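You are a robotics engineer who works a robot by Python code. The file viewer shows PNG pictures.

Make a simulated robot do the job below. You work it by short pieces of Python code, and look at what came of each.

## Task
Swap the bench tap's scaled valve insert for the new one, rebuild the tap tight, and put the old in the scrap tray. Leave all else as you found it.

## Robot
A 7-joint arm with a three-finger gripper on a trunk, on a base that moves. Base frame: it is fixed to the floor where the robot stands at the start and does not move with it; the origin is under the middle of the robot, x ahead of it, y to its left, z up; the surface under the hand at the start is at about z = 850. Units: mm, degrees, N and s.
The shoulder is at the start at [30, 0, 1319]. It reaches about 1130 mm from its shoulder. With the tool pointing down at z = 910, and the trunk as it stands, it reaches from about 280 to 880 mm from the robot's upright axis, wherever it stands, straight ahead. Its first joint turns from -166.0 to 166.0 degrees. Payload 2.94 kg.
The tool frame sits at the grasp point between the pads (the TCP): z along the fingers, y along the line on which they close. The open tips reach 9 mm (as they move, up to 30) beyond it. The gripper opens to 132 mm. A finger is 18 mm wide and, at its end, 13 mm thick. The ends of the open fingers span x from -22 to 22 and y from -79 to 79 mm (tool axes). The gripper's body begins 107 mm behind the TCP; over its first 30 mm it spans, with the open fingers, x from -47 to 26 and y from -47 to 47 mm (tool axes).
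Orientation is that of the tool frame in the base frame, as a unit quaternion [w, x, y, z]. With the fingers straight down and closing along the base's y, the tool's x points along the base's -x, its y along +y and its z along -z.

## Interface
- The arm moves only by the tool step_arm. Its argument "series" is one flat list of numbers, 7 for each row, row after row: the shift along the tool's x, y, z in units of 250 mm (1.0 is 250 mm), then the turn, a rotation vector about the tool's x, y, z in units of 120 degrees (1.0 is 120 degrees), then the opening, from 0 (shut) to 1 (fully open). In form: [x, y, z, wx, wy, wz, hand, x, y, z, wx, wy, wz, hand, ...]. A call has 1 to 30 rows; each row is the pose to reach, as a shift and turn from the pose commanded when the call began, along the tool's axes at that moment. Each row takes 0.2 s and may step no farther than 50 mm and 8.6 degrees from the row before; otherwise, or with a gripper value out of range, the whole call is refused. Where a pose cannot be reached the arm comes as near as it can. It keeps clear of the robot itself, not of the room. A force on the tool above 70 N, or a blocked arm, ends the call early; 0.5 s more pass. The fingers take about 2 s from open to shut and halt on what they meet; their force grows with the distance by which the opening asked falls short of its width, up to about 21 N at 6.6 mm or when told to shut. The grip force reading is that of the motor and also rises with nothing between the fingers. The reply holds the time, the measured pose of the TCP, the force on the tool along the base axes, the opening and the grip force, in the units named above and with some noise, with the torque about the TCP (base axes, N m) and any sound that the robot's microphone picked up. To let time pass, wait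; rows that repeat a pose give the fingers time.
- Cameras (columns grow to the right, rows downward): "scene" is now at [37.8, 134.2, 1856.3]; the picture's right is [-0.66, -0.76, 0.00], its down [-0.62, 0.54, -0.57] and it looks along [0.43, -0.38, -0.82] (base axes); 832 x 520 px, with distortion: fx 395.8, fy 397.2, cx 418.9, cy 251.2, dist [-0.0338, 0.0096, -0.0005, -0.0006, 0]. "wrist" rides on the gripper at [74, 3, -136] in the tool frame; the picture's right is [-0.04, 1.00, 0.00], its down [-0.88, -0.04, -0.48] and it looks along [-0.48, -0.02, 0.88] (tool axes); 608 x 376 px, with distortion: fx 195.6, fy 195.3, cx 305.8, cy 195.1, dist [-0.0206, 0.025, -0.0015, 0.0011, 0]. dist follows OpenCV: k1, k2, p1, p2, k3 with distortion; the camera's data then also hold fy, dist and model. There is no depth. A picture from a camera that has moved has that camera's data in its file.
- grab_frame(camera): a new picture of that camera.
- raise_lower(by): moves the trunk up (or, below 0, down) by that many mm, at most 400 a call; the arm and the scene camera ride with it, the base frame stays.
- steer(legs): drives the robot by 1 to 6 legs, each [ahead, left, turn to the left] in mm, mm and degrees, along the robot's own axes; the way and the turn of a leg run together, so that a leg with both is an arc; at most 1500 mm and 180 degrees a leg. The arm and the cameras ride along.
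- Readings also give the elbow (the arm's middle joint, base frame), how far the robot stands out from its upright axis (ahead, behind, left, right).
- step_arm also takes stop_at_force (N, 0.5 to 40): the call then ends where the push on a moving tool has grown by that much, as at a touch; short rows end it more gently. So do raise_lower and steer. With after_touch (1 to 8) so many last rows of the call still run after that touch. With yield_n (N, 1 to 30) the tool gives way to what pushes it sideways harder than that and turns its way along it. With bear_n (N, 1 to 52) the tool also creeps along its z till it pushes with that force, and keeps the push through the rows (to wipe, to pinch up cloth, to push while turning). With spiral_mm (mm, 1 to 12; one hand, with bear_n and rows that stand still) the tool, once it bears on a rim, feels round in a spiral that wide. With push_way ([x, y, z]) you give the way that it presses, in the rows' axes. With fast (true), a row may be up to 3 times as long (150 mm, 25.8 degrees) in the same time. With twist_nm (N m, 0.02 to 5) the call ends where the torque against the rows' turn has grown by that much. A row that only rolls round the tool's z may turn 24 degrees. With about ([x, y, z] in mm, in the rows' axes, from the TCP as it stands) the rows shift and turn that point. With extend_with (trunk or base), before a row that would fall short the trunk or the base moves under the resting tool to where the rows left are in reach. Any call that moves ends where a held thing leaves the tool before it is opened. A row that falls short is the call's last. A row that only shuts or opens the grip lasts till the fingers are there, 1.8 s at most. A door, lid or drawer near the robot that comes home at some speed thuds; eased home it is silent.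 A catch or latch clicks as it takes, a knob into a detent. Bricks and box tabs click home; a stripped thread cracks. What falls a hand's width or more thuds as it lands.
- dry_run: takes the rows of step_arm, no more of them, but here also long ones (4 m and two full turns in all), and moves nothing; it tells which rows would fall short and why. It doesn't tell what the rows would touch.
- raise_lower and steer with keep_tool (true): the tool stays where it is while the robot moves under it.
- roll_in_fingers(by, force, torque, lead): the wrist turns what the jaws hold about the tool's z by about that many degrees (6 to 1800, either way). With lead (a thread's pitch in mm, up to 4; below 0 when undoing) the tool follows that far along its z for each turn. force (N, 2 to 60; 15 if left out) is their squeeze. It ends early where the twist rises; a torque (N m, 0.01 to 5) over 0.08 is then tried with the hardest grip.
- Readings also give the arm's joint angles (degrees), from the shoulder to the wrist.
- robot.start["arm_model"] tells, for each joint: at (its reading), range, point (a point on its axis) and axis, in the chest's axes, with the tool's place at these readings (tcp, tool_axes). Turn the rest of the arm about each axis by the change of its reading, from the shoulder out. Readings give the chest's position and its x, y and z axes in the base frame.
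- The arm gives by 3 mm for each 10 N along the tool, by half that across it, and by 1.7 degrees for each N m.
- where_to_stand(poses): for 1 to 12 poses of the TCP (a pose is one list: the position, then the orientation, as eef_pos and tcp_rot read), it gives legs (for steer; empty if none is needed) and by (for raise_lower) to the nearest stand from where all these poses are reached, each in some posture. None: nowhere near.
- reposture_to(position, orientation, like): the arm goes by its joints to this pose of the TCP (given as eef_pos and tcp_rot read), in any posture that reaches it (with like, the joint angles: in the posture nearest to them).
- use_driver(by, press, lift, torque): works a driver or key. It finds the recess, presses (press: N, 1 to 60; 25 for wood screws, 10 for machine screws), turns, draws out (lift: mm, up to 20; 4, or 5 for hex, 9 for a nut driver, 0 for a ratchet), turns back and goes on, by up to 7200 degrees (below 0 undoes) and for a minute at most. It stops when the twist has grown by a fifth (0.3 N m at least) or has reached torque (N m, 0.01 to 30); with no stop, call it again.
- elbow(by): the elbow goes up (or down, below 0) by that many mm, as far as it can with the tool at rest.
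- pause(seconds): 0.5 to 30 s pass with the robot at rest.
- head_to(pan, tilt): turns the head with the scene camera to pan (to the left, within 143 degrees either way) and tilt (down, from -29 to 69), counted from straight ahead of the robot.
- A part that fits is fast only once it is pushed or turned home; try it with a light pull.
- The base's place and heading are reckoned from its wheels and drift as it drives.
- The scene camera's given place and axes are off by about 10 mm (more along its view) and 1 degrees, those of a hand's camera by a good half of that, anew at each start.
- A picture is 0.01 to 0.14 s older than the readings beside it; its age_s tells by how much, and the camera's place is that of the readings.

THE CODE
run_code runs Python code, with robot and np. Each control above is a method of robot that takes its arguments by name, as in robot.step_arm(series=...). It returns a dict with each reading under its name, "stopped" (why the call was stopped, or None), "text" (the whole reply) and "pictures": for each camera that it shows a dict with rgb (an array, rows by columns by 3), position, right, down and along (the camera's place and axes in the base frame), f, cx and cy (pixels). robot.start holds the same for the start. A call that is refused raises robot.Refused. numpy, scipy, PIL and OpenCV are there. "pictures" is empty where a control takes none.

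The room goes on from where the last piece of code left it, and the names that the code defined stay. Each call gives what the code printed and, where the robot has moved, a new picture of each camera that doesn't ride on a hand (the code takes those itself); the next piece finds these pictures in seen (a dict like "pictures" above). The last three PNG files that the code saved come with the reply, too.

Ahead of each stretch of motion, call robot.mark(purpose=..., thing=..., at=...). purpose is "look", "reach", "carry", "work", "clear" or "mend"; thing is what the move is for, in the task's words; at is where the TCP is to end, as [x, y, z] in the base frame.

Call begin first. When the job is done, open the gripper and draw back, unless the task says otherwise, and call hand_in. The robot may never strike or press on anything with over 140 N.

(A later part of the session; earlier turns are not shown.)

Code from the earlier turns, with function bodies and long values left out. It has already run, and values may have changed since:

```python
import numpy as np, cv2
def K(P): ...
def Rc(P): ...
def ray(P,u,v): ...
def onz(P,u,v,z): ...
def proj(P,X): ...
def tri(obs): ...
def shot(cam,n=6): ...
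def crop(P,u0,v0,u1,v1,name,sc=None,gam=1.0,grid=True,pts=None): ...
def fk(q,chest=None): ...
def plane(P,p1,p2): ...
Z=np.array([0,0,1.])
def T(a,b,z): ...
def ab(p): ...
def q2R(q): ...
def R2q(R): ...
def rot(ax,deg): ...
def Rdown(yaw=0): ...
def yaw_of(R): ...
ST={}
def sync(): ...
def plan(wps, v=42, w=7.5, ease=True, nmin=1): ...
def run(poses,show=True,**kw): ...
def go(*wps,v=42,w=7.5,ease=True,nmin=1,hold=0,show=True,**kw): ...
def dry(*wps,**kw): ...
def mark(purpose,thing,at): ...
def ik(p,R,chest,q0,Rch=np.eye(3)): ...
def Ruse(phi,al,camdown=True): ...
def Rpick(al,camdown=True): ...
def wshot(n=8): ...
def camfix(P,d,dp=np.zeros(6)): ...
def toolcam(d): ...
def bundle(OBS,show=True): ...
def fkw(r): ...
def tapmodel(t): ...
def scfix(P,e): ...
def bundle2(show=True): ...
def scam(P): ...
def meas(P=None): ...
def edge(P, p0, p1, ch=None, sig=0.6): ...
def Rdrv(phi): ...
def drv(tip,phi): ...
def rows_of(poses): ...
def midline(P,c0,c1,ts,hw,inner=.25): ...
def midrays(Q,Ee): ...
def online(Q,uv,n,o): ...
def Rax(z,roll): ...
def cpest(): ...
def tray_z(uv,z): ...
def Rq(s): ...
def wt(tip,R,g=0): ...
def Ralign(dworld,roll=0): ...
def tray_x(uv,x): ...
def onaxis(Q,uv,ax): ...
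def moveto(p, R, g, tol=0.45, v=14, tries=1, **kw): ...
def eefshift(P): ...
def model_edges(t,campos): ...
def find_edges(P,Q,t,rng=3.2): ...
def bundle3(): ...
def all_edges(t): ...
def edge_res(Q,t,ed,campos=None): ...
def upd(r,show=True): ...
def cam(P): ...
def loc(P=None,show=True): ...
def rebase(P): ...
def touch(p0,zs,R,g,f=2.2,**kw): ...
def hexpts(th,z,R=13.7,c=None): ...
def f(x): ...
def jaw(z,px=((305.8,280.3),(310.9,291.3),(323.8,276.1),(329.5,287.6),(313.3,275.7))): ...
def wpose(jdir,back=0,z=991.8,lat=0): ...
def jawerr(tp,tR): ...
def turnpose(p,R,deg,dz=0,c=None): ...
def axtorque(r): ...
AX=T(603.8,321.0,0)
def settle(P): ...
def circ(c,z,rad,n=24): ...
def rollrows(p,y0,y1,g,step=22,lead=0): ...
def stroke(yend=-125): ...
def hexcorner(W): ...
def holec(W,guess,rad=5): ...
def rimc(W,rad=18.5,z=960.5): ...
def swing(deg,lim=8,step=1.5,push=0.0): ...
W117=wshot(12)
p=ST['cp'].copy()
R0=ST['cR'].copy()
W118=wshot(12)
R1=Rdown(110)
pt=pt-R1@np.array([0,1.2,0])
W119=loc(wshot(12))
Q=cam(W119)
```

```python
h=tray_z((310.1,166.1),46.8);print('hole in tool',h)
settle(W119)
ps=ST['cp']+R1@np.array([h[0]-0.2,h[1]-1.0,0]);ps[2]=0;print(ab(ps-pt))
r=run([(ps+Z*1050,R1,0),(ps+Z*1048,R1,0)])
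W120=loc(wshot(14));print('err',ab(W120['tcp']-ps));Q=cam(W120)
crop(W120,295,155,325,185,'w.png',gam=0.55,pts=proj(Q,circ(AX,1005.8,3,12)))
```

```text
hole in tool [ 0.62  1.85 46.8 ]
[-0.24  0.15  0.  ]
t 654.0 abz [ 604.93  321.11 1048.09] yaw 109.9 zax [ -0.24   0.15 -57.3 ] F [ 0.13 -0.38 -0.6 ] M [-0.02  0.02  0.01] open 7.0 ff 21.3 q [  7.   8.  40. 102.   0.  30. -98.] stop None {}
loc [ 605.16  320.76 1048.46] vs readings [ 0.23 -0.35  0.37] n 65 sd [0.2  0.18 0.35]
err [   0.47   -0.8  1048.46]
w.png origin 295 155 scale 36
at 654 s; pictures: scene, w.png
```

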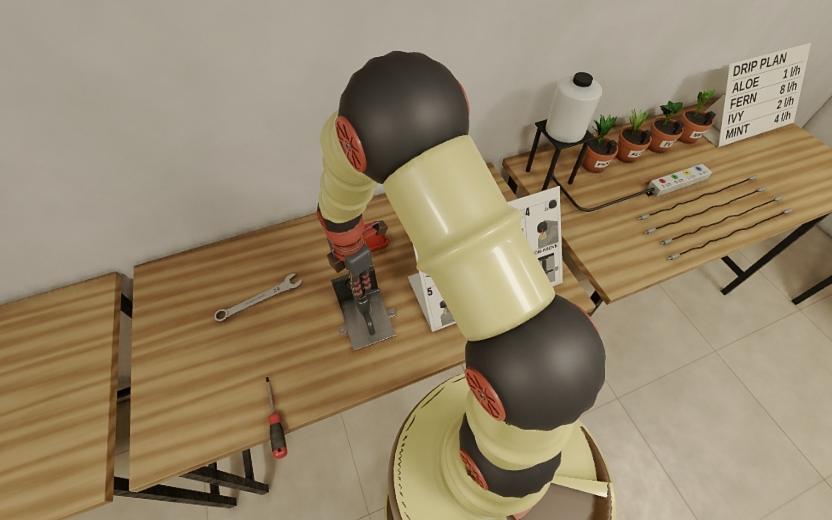

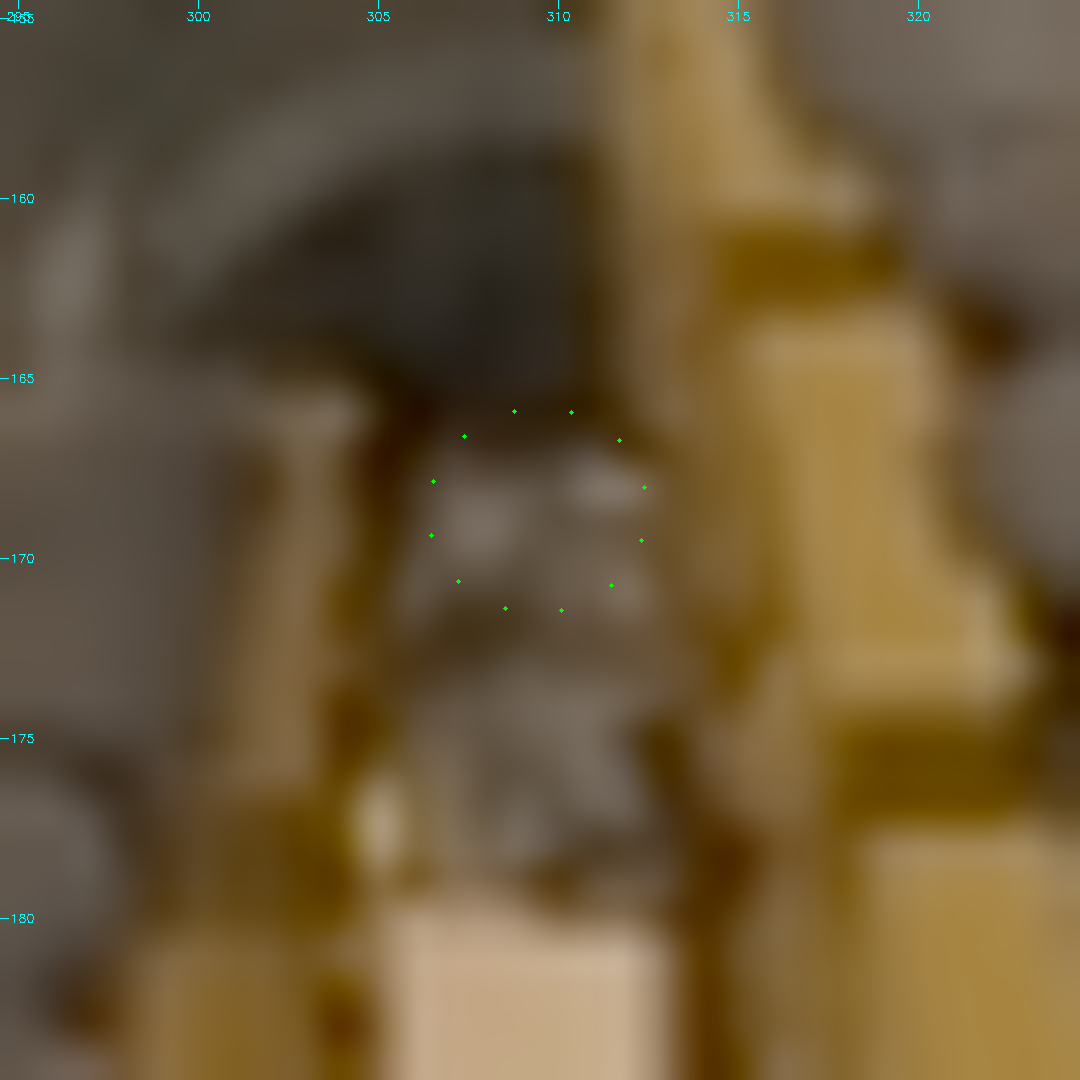

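```python
settle(W120);p=ST['cp']-0.75*(W120['tcp']-ps)*np.array([1,1,0]);p[2]=0
r=touch(p,[1047.5,1046.3,1045,1043.8,1042.6,1041.4,1040.2,1039],R1,0,f=2.0)
W121=loc(wshot(14));print('err',ab(W121['tcp']-ps));Q=cam(W121)
crop(W121,295,155,325,185,'w.png',gam=0.55,pts=proj(Q,circ(AX,1005.8,3,12)))
```

```text
t 656.0 abz [ 604.14  321.49 1041.55] yaw 109.9 zax [  0.14  -0.04 -57.3 ] F [-0.52  0.56  2.3 ] M [0.02 0.03 0.  ] open 0.0 ff 17.7 q [  7.   8.  41. 102.  -0.  28. -97.] stop stopped in row 8: the force on the tool changed by as much as was asked; the commanded pose now lies on the row's line, as far along as the tool got {}
loc [ 604.74  321.55 1041.77] vs readings [0.6  0.06 0.22] n 66 sd [0.18 0.18 0.33]
err [   0.06   -0.01 1041.77]
w.png origin 295 155 scale 36
at 656 s; pictures: scene, w.png
```

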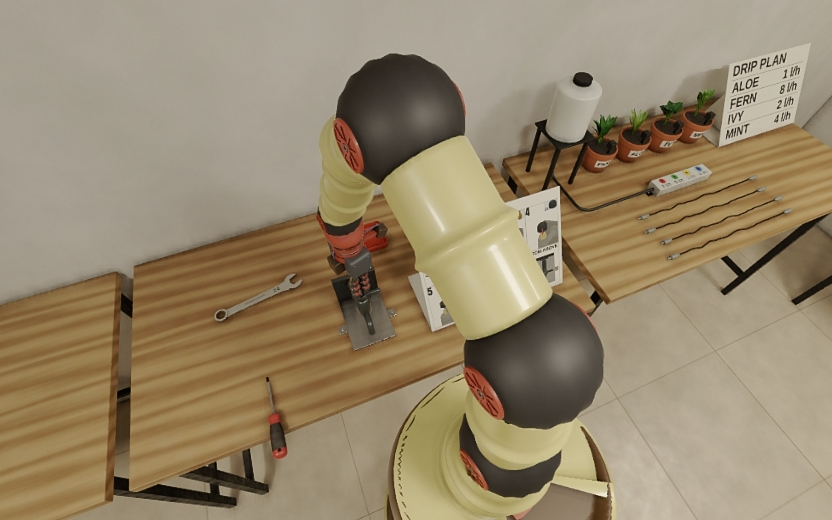

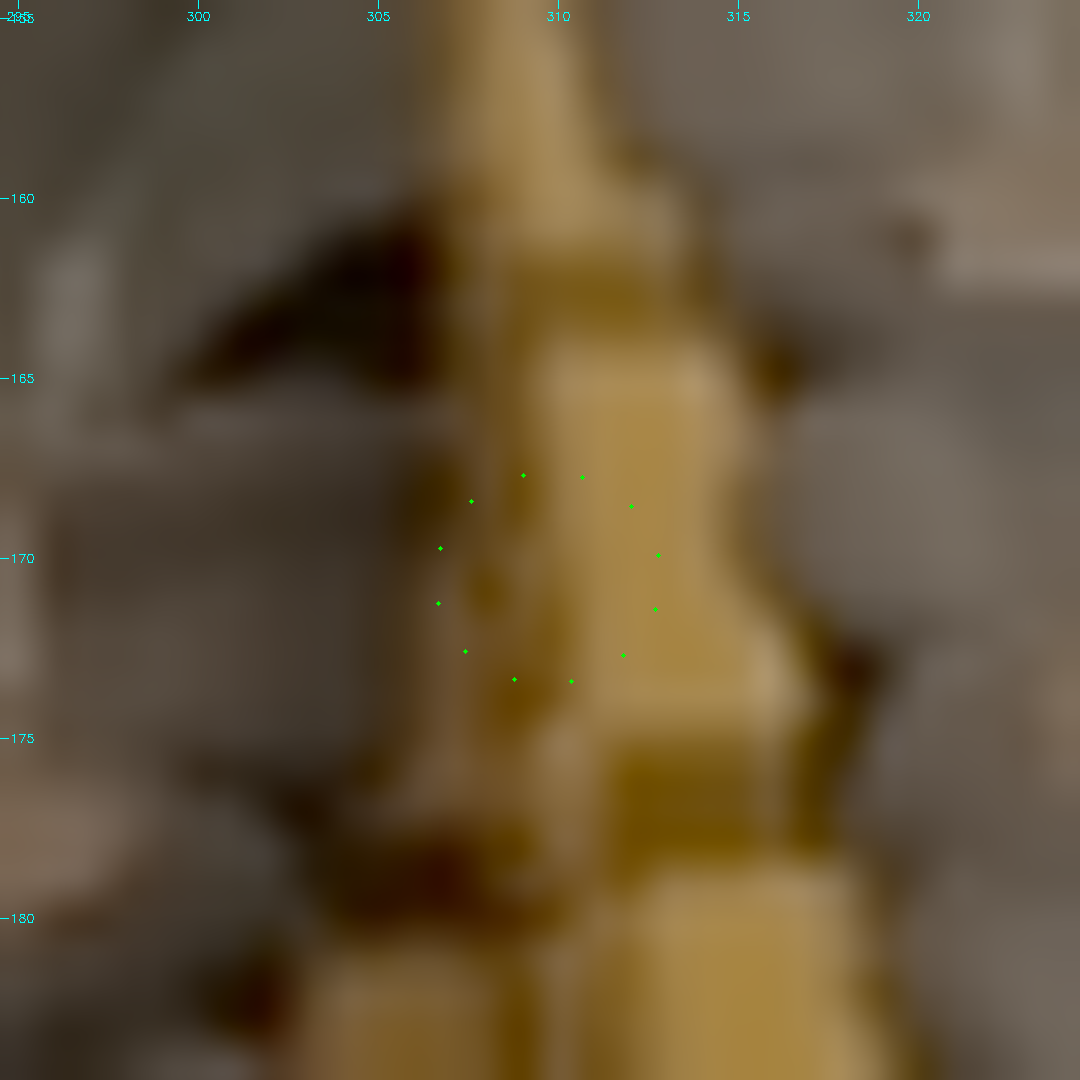

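```python
print(r['text'])
crop(W121,0,0,608,376,'w.png',sc=2,gam=0.8)
crop(W121,270,120,360,230,'w2.png',gam=0.6)
S=shot('scene',16);crop(S,320,255,410,360,'s.png',gam=0.6)
```

```text
time_s: 656.0
eef_pos: [677.4, 99.2, 1041.6]
tcp_rot: [0.0, 0.708, -0.706, 0.001]
force: [-0.3, 0.7, 2.3]
torque: [0.03, 0.02, 0.0]
opening: 0.0
finger_force: 17.7
joint angles: [6.8, 8.4, 41.0, 101.7, -0.1, 28.5, -97.1]
elbow: [437.5, 126.2, 1653.9]
joints allow a turn about the tool's z of: [270.0, -70.0]
trunk travel left (down, up): [-382.0, 158.0]
robot x, y, heading: [178.7, 152.8, 0.1]
stands out: [554.0, 301.0, 272.0, 272.0]
chest position: [184.4, 157.0, 1318.9]
chest axes: [[1.0, -0.0044, -0.004], [0.0043, 1.0, -0.0006], [0.004, 0.0006, 1.0]]
head pan, tilt: [-41.0, 54.8]
stopped in row 8: the force on the tool changed by as much as was asked; the commanded pose now lies on the row's line, as far along as the tool got
w.png origin 0 0 scale 2
w2.png origin 270 120 scale 10
s.png origin 320 255 scale 10
at 656 s; pictures: w.png, w2.png, s.png
```

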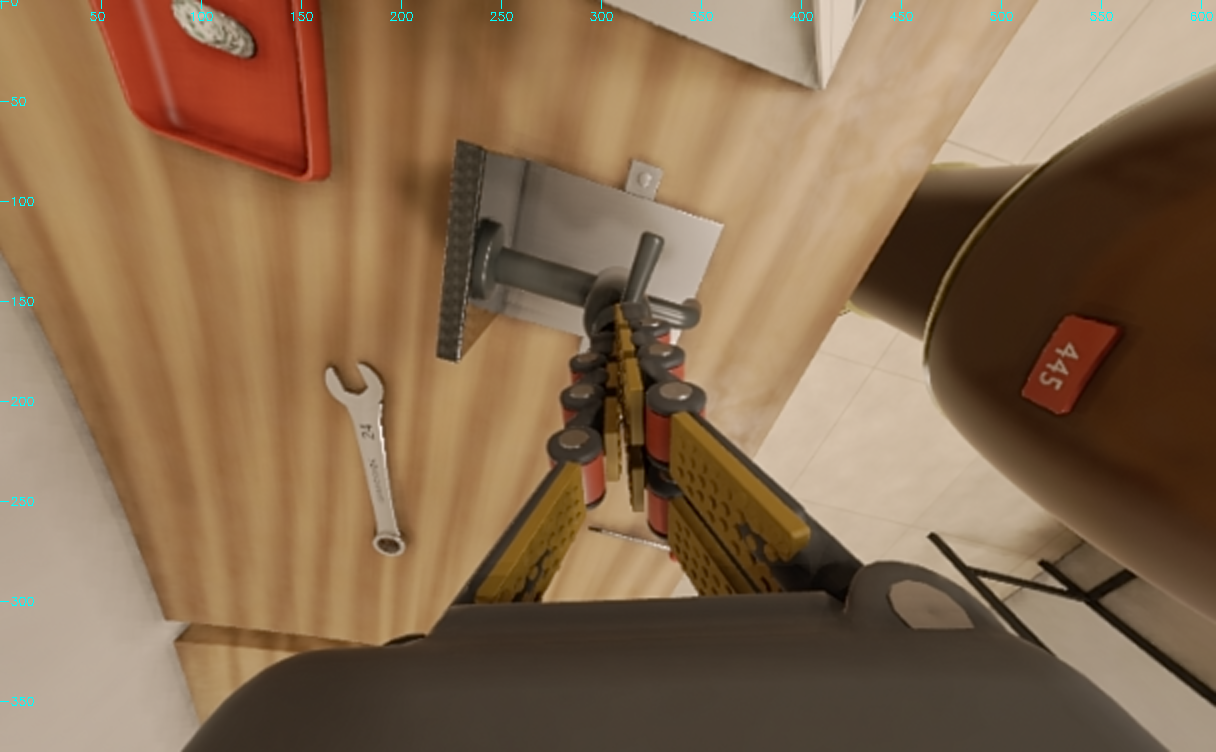

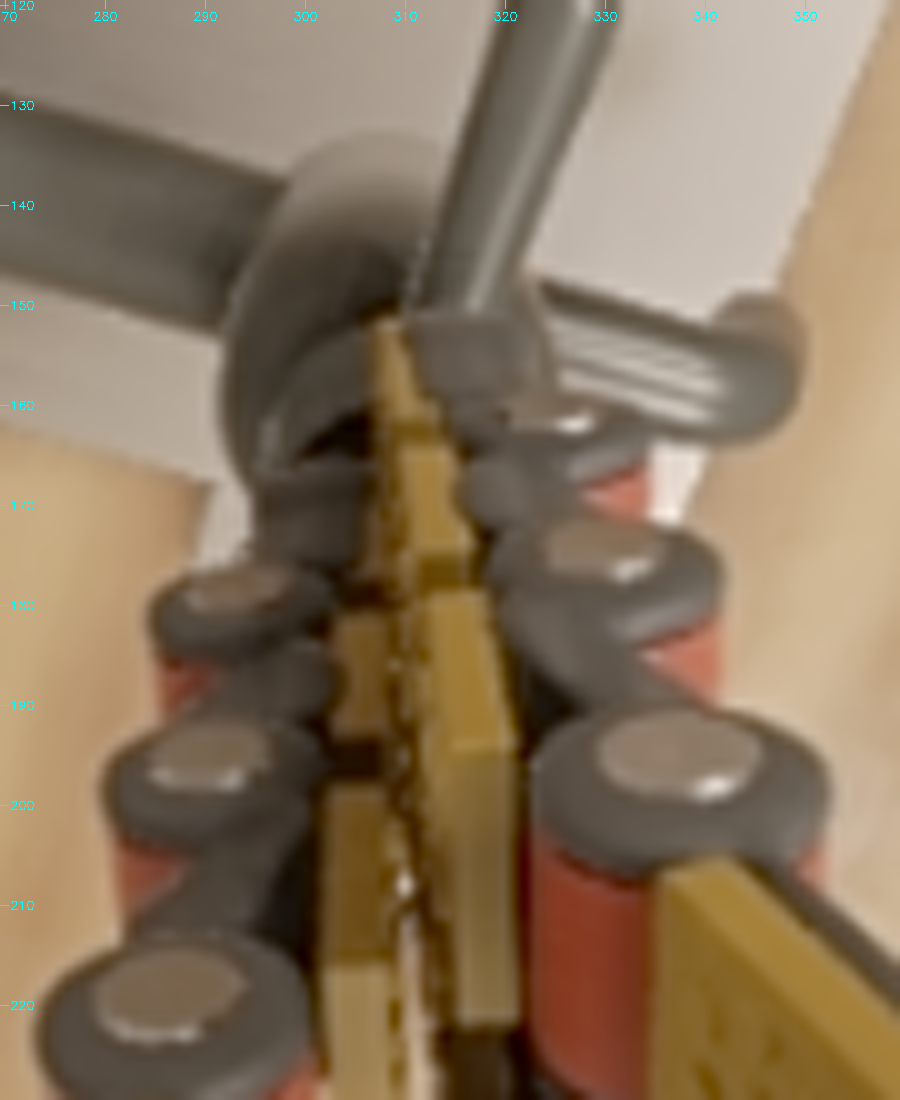

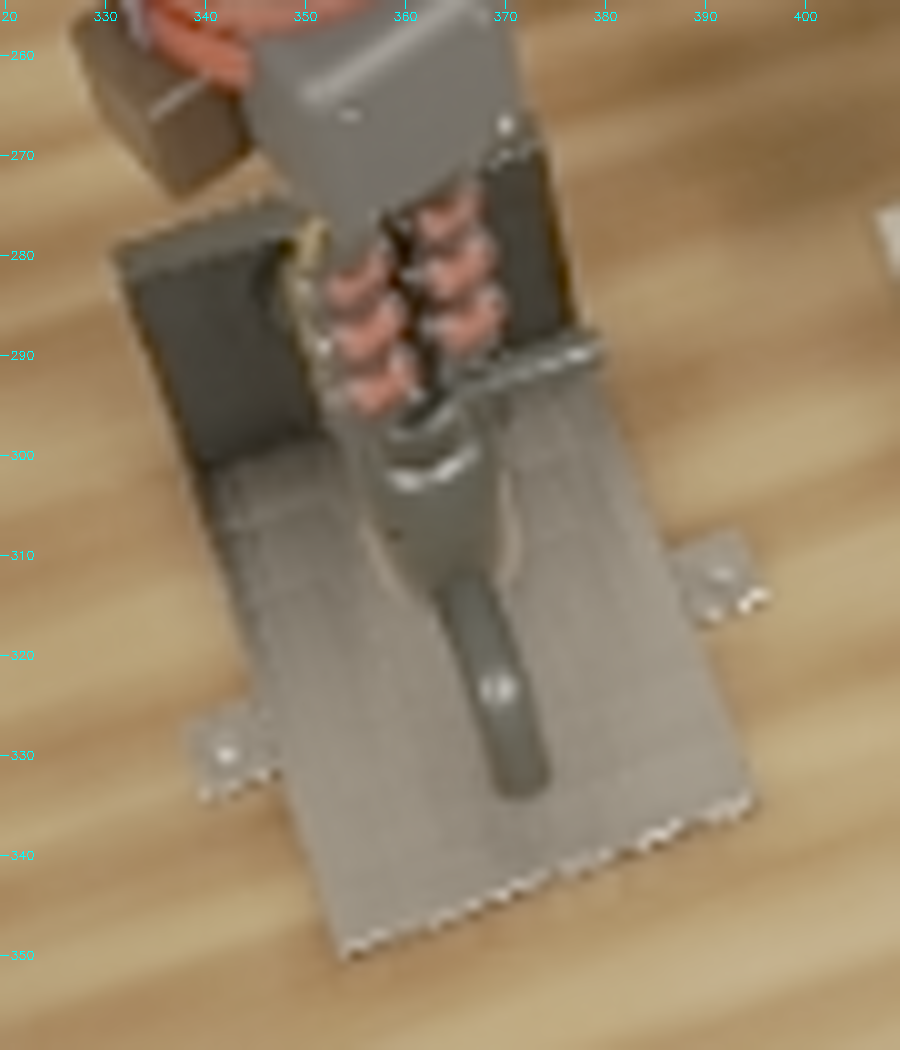

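```python
settle(W121);p=ST['cp']+Z*1.3
mark('mend','lever screw',p)
r=run([(p,R1,0),(p,R1,12)])
W122=loc(wshot(14));print('err',ab(W122['tcp']-ps));Q=cam(W122)
crop(W122,285,145,335,195,'w.png',gam=0.55,pts=proj(Q,circ(AX,1005.8,3,12)))
```

```text
t 656.9 abz [ 605.28  321.09 1042.88] yaw 110.3 zax [  0.21  -0.13 -57.3 ] F [ 0.1  -0.28 -0.2 ] M [0.03 0.   0.02] open 11.7 ff 0.0 q [  7.   8.  41. 102.  -0.  29. -98.] stop None {}
loc [ 604.79  321.3  1043.25] vs readings [-0.48  0.22  0.37] n 66 sd [0.2  0.17 0.36]
err [   0.11   -0.26 1043.25]
w.png origin 285 145 scale 22
at 657 s; pictures: scene, w.png
```

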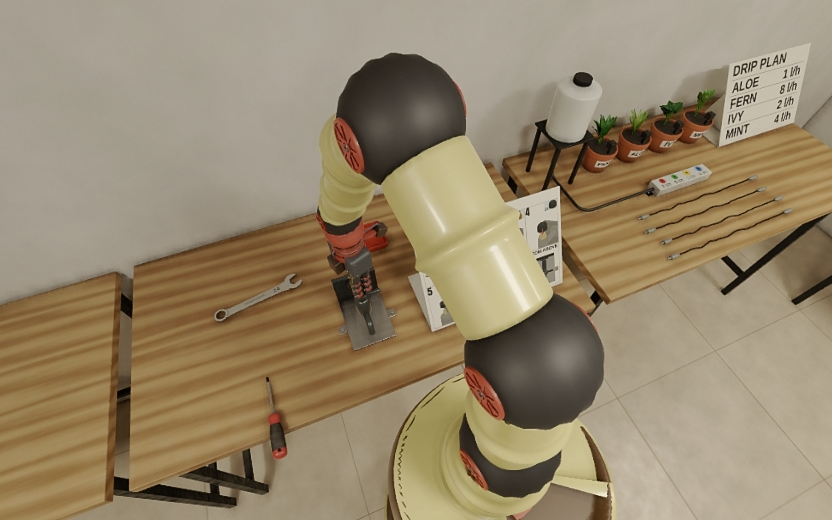

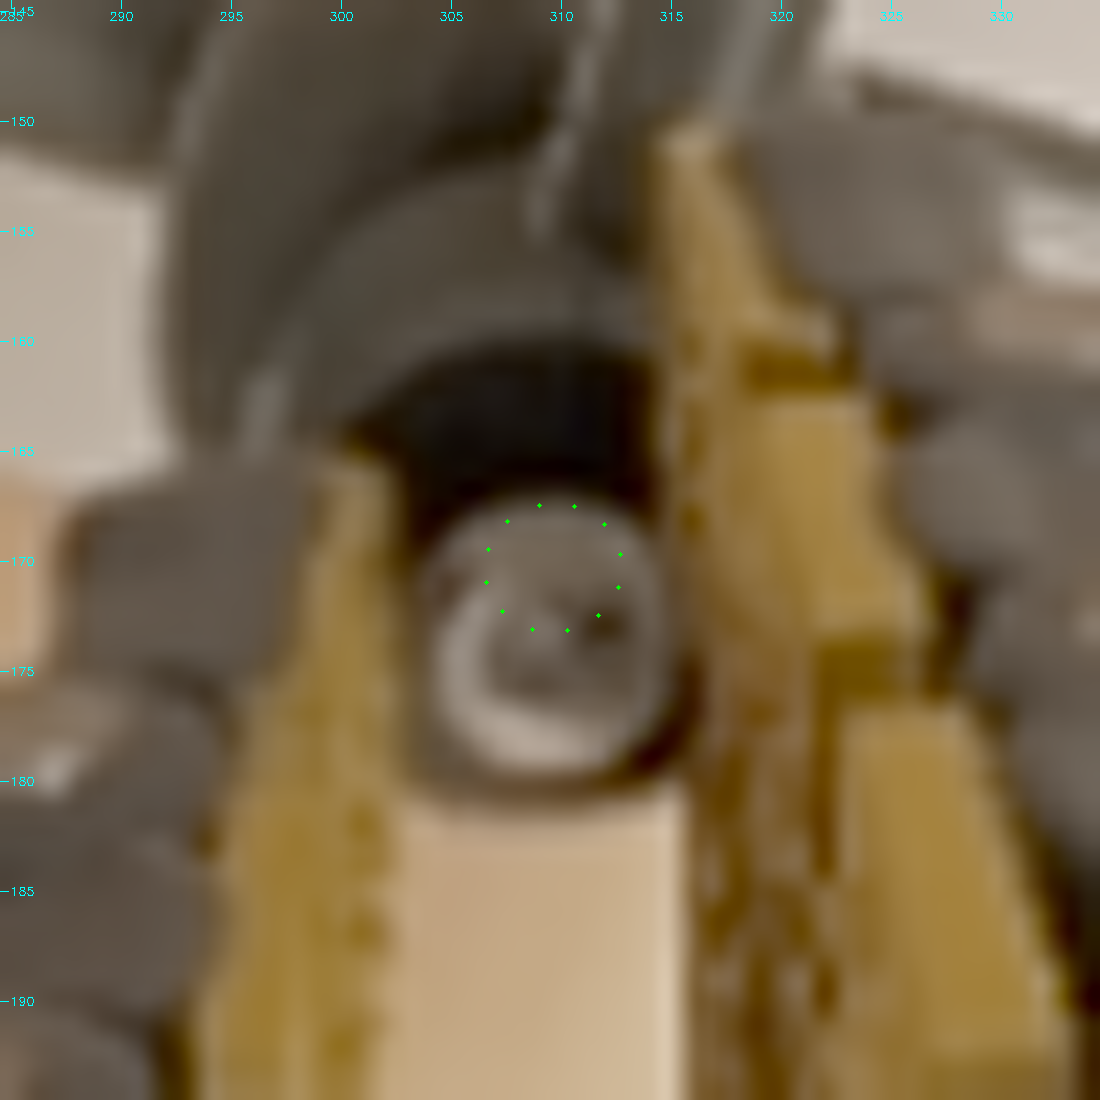

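```python
print('head',ab(onaxis(Q,(309.3,174.2),AX)))
settle(W122)
SOFF=np.array([0,1.1,0])
def sp(y,z): return AX+Z*z-Rdown(y)@SOFF
def orbit(y0,y1,z0,g,step=20,lead=0,off=1.0):
    n=int(np.ceil(abs(y1-y0)/step))+1
    w=np.ones(n);w[0]=.5;w[-1]=.5;u=np.cumsum(w)/w.sum()
    return [(AX+Z*(z0+lead*(y1-y0)*x/360)-Rdown(y0+(y1-y0)*x)@SOFF*off,Rdown(y0+(y1-y0)*x),g) for x in u]
mark('reach','lever screw',sp(110,1037))
r=run([(sp(110,1043),R1,18),(sp(110,1040),R1,18),(sp(110,1037.5),R1,18)])
W123=loc(wshot(14));print('err',ab(W123['tcp']-sp(110,0)));Q=cam(W123)
crop(W123,285,150,335,200,'w.png',gam=0.55,pts=proj(Q,circ(AX,1013,5.5,12)))
```

```text
head [ 604.35  321.21 1015.39]
t 657.8 abz [ 605.84  321.11 1038.18] yaw 110.0 zax [  0.08  -0.18 -57.3 ] F [0.44 0.26 0.5 ] M [ 0.   -0.03  0.03] open 18.1 ff 0.1 q [  7.   9.  41. 101.  -0.  28. -97.] stop None {}
loc [ 604.99  321.57 1038.46] vs readings [-0.85  0.45  0.28] n 64 sd [0.2  0.17 0.35]
err [   0.15    0.19 1038.46]
w.png origin 285 150 scale 22
at 658 s; pictures: scene, w.png
```

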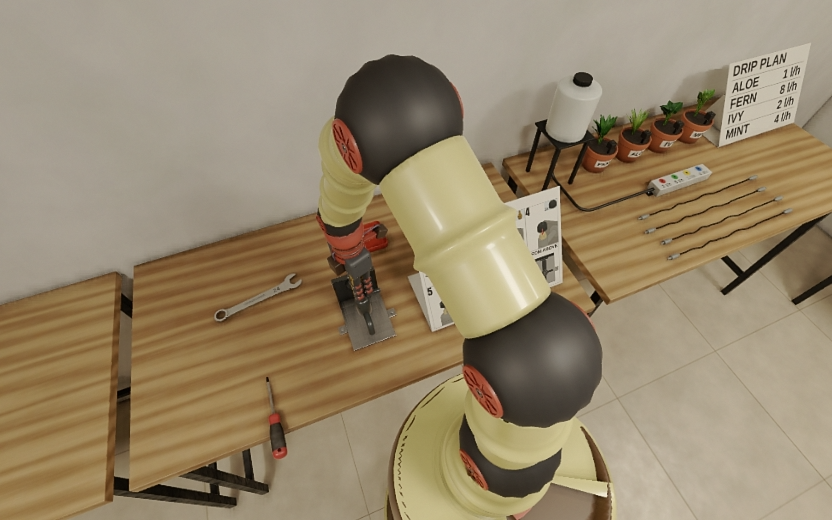

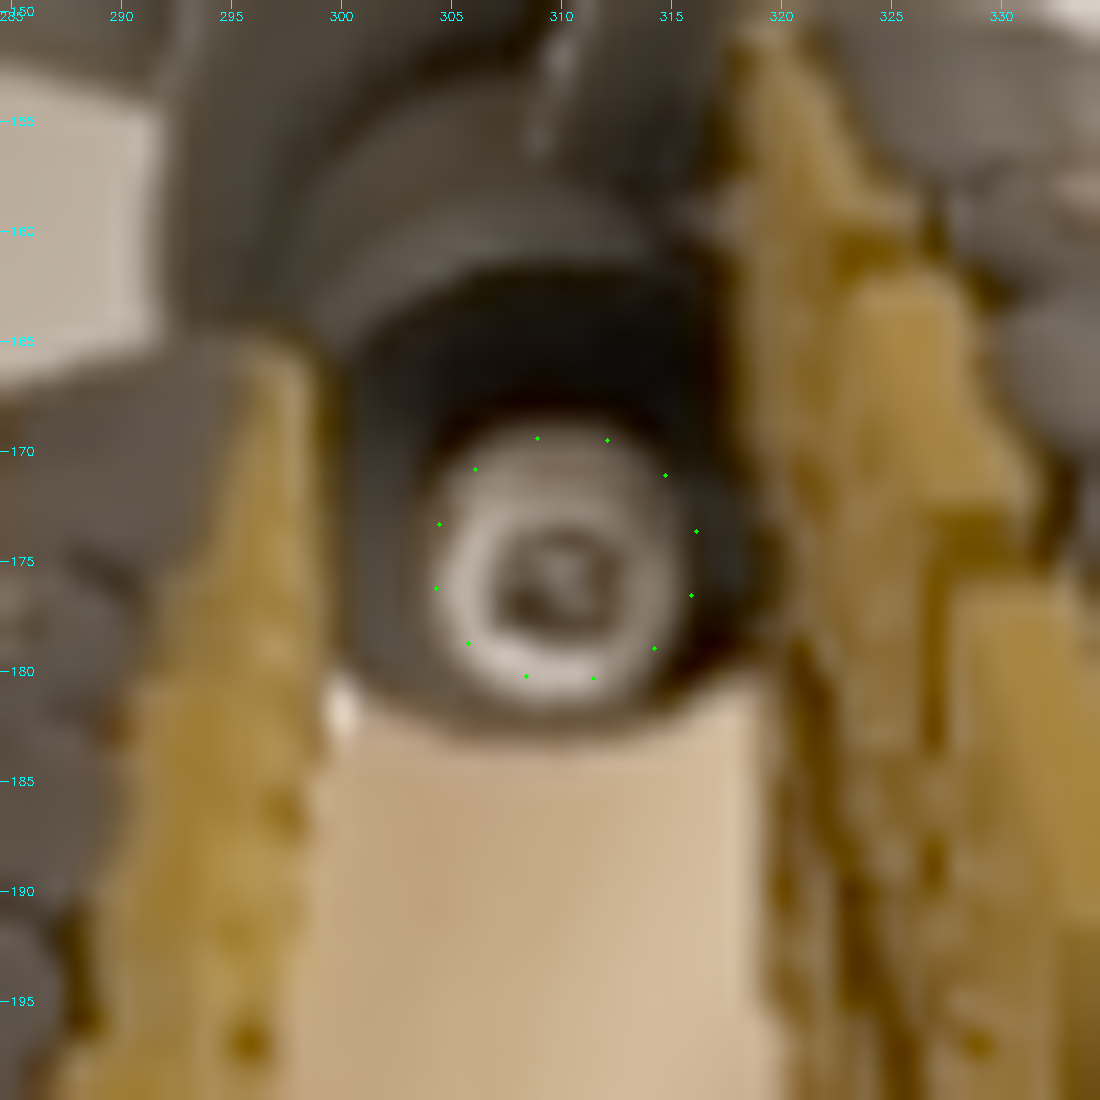

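```python
ORB=np.array([-1.1,0.9,0])
C0=ST['cp']+Rdown(110)@ORB+T(-.1,-.1,0);C0[2]=0
def orbit(y0,y1,z0,g,step=20,lead=0):
    n=int(np.ceil(abs(y1-y0)/step))+1
    w=np.ones(n);w[0]=.5;w[-1]=.5;u=np.cumsum(w)/w.sum()
    return [(C0+Z*(z0+lead*(y1-y0)*x/360)-Rdown(y0+(y1-y0)*x)@ORB,Rdown(y0+(y1-y0)*x),g) for x in u]
p=C0+Z*1037.8-Rdown(110)@ORB
mark('work','lever screw',p)
r=run([(p,R1,18),(p,R1,3.0)])
W124=loc(wshot(10));crop(W124,285,150,335,200,'w2.png',gam=0.55)
if 6<r['opening']<11:
    r=run(orbit(110,-135,1037.8,3.0,step=16),bear_n=2.5,twist_nm=0.15)
    W125=loc(wshot(12));print('err',ab(W125['tcp']-AX));crop(W125,285,150,335,200,'w.png',gam=0.55)
```

```text
t 658.9 abz [ 605.49  321.75 1038.01] yaw 110.1 zax [ -0.08  -0.09 -57.3 ] F [ 1.81  2.35 -0.2 ] M [ 0.06 -0.07  0.  ] open 8.4 ff 15.8 q [  7.   9.  41. 101.  -0.  29. -97.] stop None {}
loc [ 605.13  321.38 1038.79] vs readings [-0.36 -0.37  0.78] n 66 sd [0.22 0.18 0.38]
w2.png origin 285 150 scale 22
t 662.7 abz [ 603.04  322.16 1037.43] yaw -135.1 zax [ -0.13  -0.39 -57.3 ] F [-0.31 -1.81  4.8 ] M [-0.05  0.01  0.  ] open 7.7 ff 14.4 q [  6.   9.  41. 101.  -0.  28. 149.] stop None {}
loc [ 603.39  322.64 1037.77] vs readings [0.35 0.47 0.34] n 65 sd [0.15 0.17 0.33]
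err [  -0.41    1.64 1037.77]
w.png origin 285 150 scale 22
at 663 s; pictures: scene, w2.png, w.png
```

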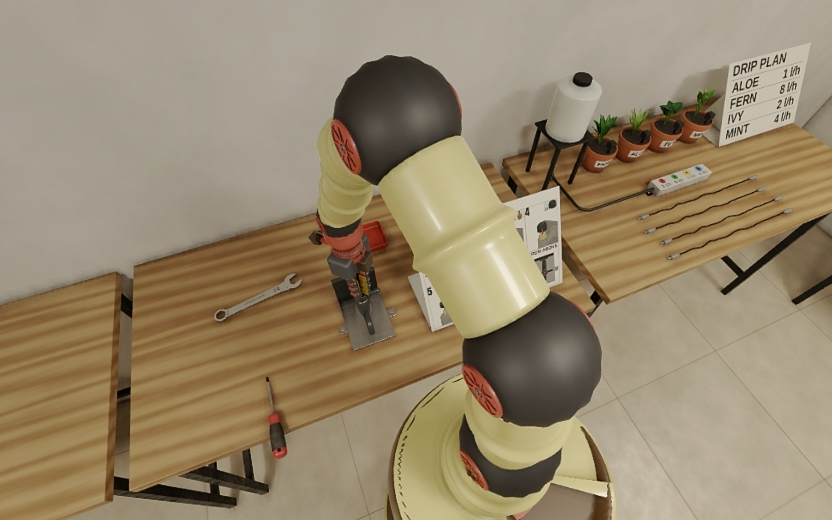

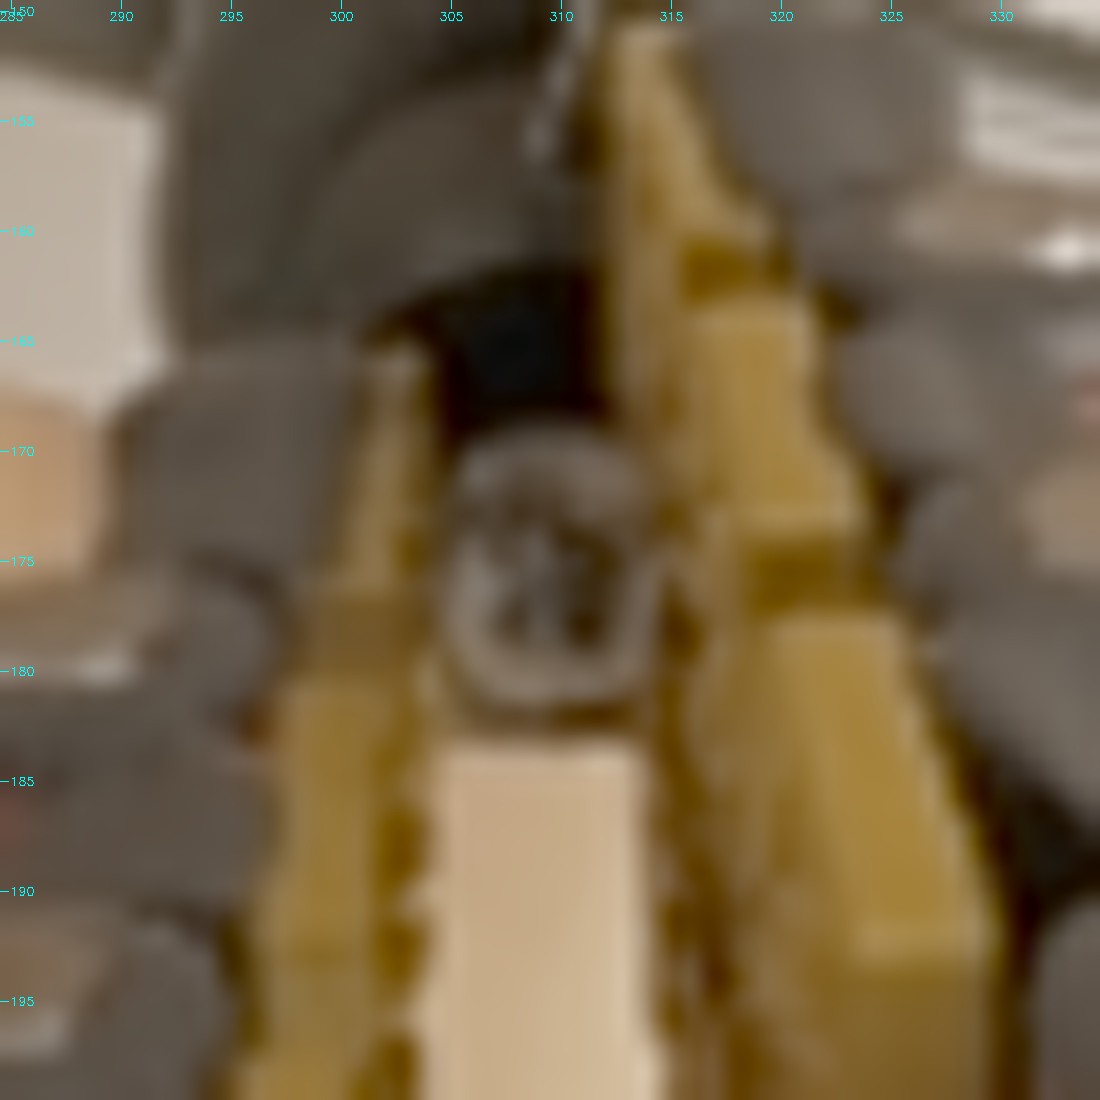

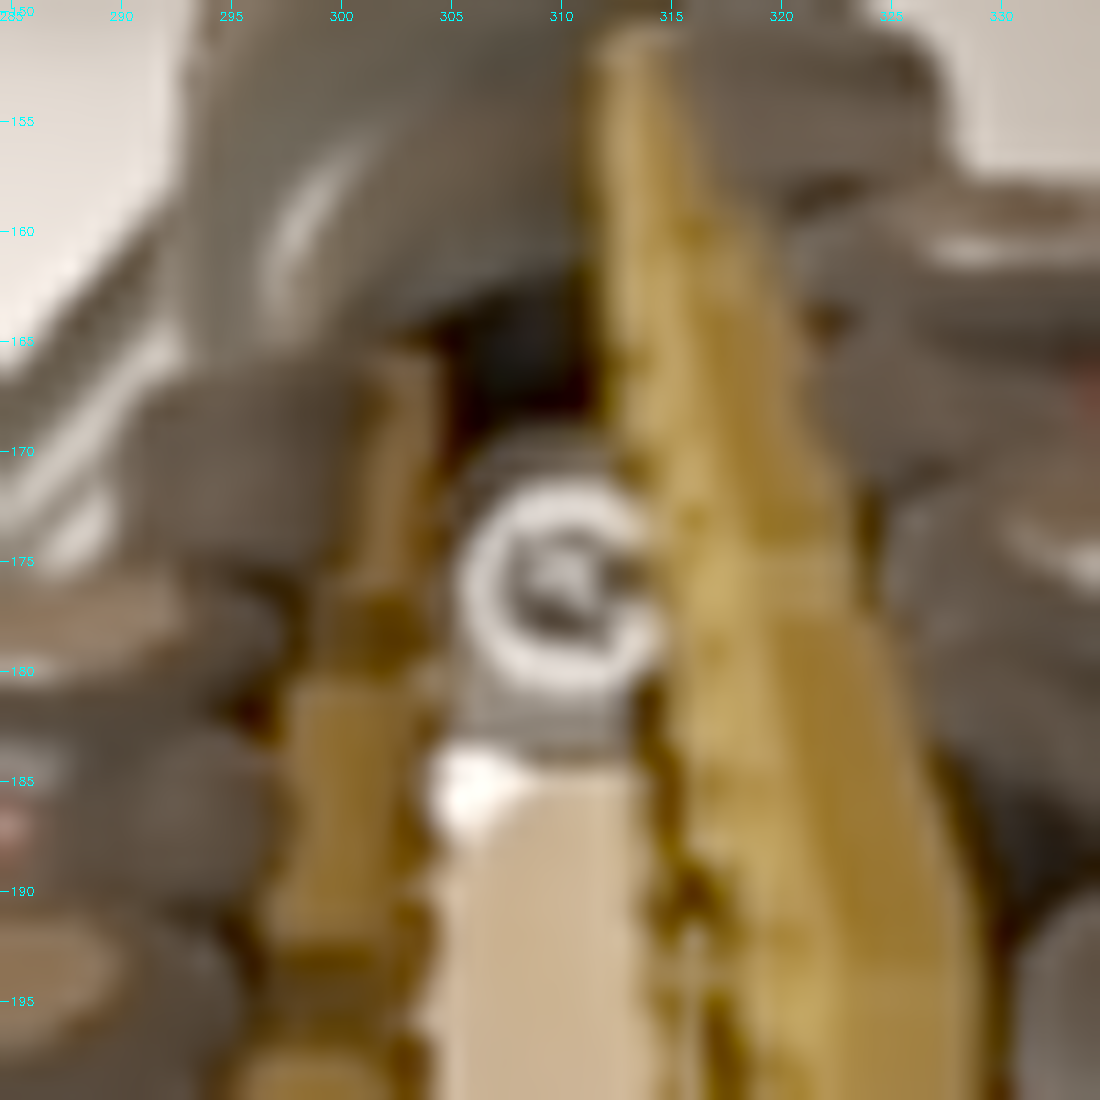

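```python
ST['cp']=C0+Z*(W125['tcp'][2]-1.4)-Rdown(-135)@ORB;ST['cR']=Rdown(-135)
def back(y0,z=1037.3,y1=140):
    o=orbit(y0,y1,z,17,step=22);p0=C0+Z*z-Rdown(y0)@ORB
    return run([(p0,Rdown(y0),ST['g']),(p0,Rdown(y0),17)]+o)
r=back(-135)
W126=loc(wshot(14));print('err',ab(W126['tcp']-AX+Rdown(140)@SOFF));Q=cam(W126)
crop(W126,285,150,335,200,'w.png',gam=0.55,pts=np.r_[proj(Q,circ(AX,1013,5.5,12)),proj(Q,circ(AX,1005.8,10.5,24))])
```

```text
t 666.8 abz [ 603.74  321.52 1037.71] yaw 140.4 zax [ -0.25  -0.02 -57.3 ] F [-1.84  3.06  0.4 ] M [0.06 0.05 0.  ] open 17.0 ff 0.1 q [   7.    9.   41.  101.    0.   29. -128.] stop None {}
loc [ 603.67  322.32 1037.98] vs readings [-0.07  0.79  0.27] n 52 sd [0.16 0.18 0.4 ]
err [  -0.83    0.47 1037.98]
w.png origin 285 150 scale 22
at 667 s; pictures: scene, w.png
```

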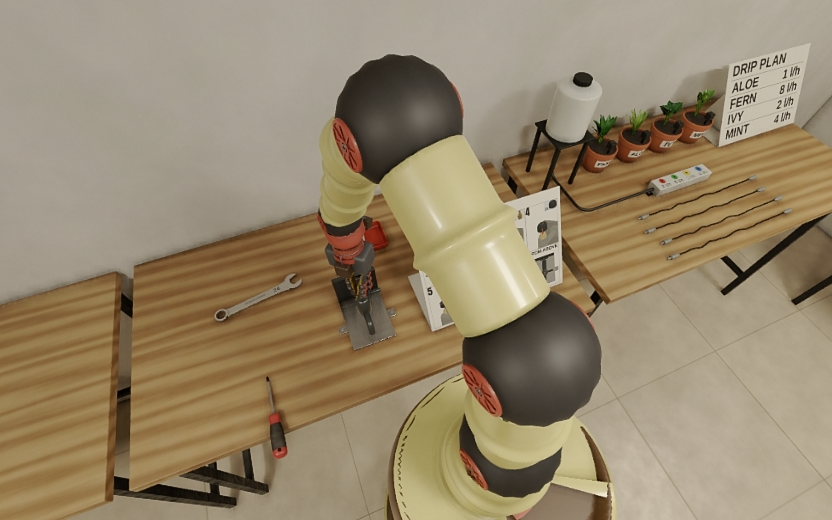

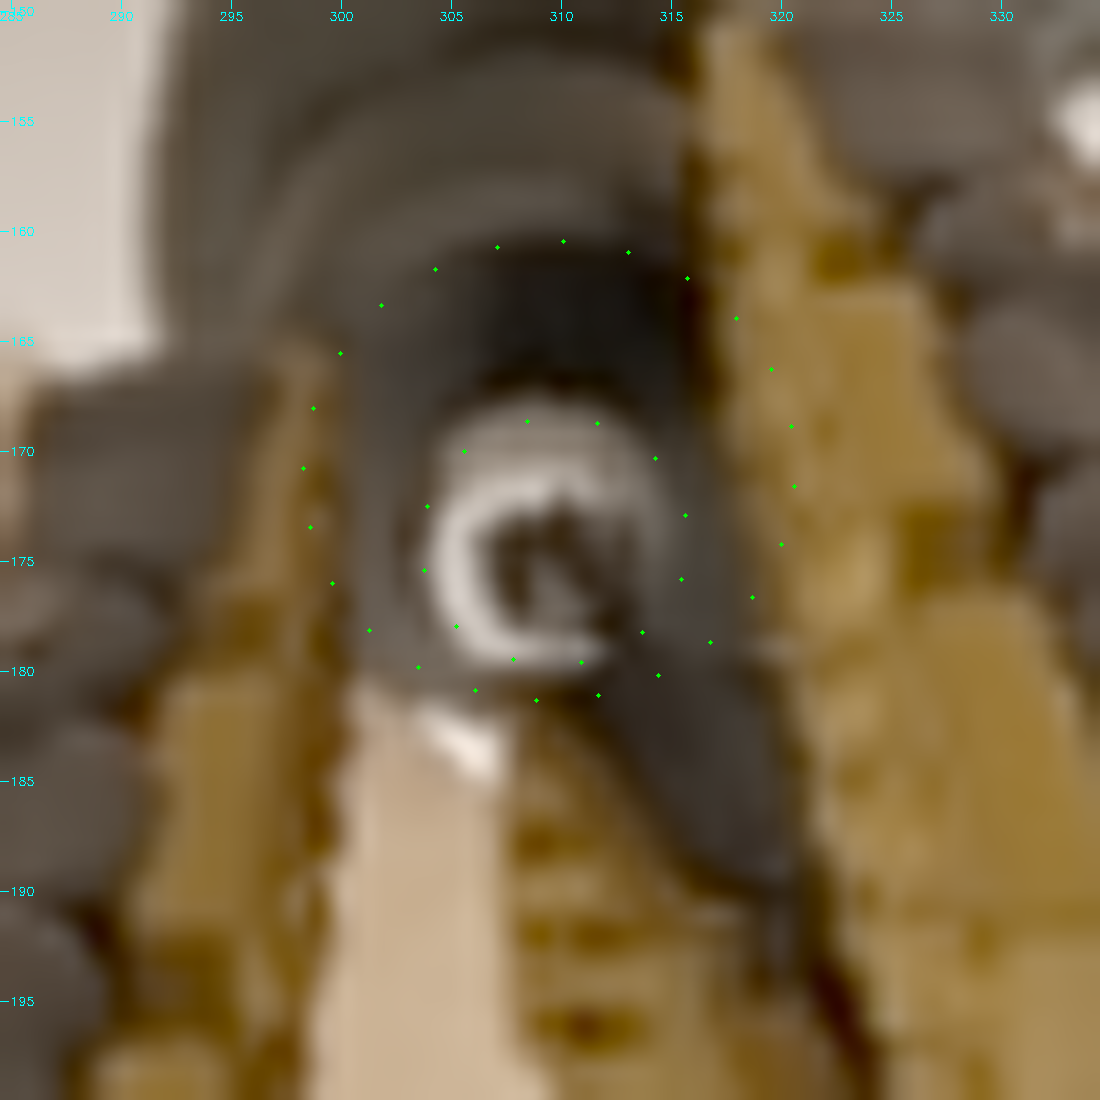

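```python
print(r['text'])
crop(W126,220,130,420,310,'w.png',gam=0.7)
crop(W123,220,130,420,310,'w2.png',gam=0.7)
S=shot('scene',16);crop(S,320,255,410,345,'s.png',gam=0.6)
```

```text
time_s: 666.8
eef_pos: [677.1, 99.2, 1038.5]
tcp_rot: [0.0, 0.869, -0.494, -0.002]
force: [-0.7, 3.5, 0.4]
torque: [0.07, 0.03, 0.0]
opening: 17.0
finger_force: 0.1
joint angles: [6.9, 9.0, 41.0, 101.4, 0.5, 28.6, -128.2]
elbow: [439.4, 128.3, 1651.7]
joints allow a turn about the tool's z of: [300.0, -40.0]
trunk travel left (down, up): [-382.0, 158.0]
robot x, y, heading: [178.7, 152.8, 0.1]
stands out: [555.0, 301.0, 272.0, 272.0]
chest position: [183.8, 157.6, 1318.1]
chest axes: [[1.0, -0.0044, -0.0038], [0.0044, 1.0, -0.0011], [0.0038, 0.0011, 1.0]]
head pan, tilt: [-41.0, 54.8]
w.png origin 220 130 scale 6
w2.png origin 220 130 scale 6
s.png origin 320 255 scale 12
at 667 s; pictures: w.png, w2.png, s.png
```

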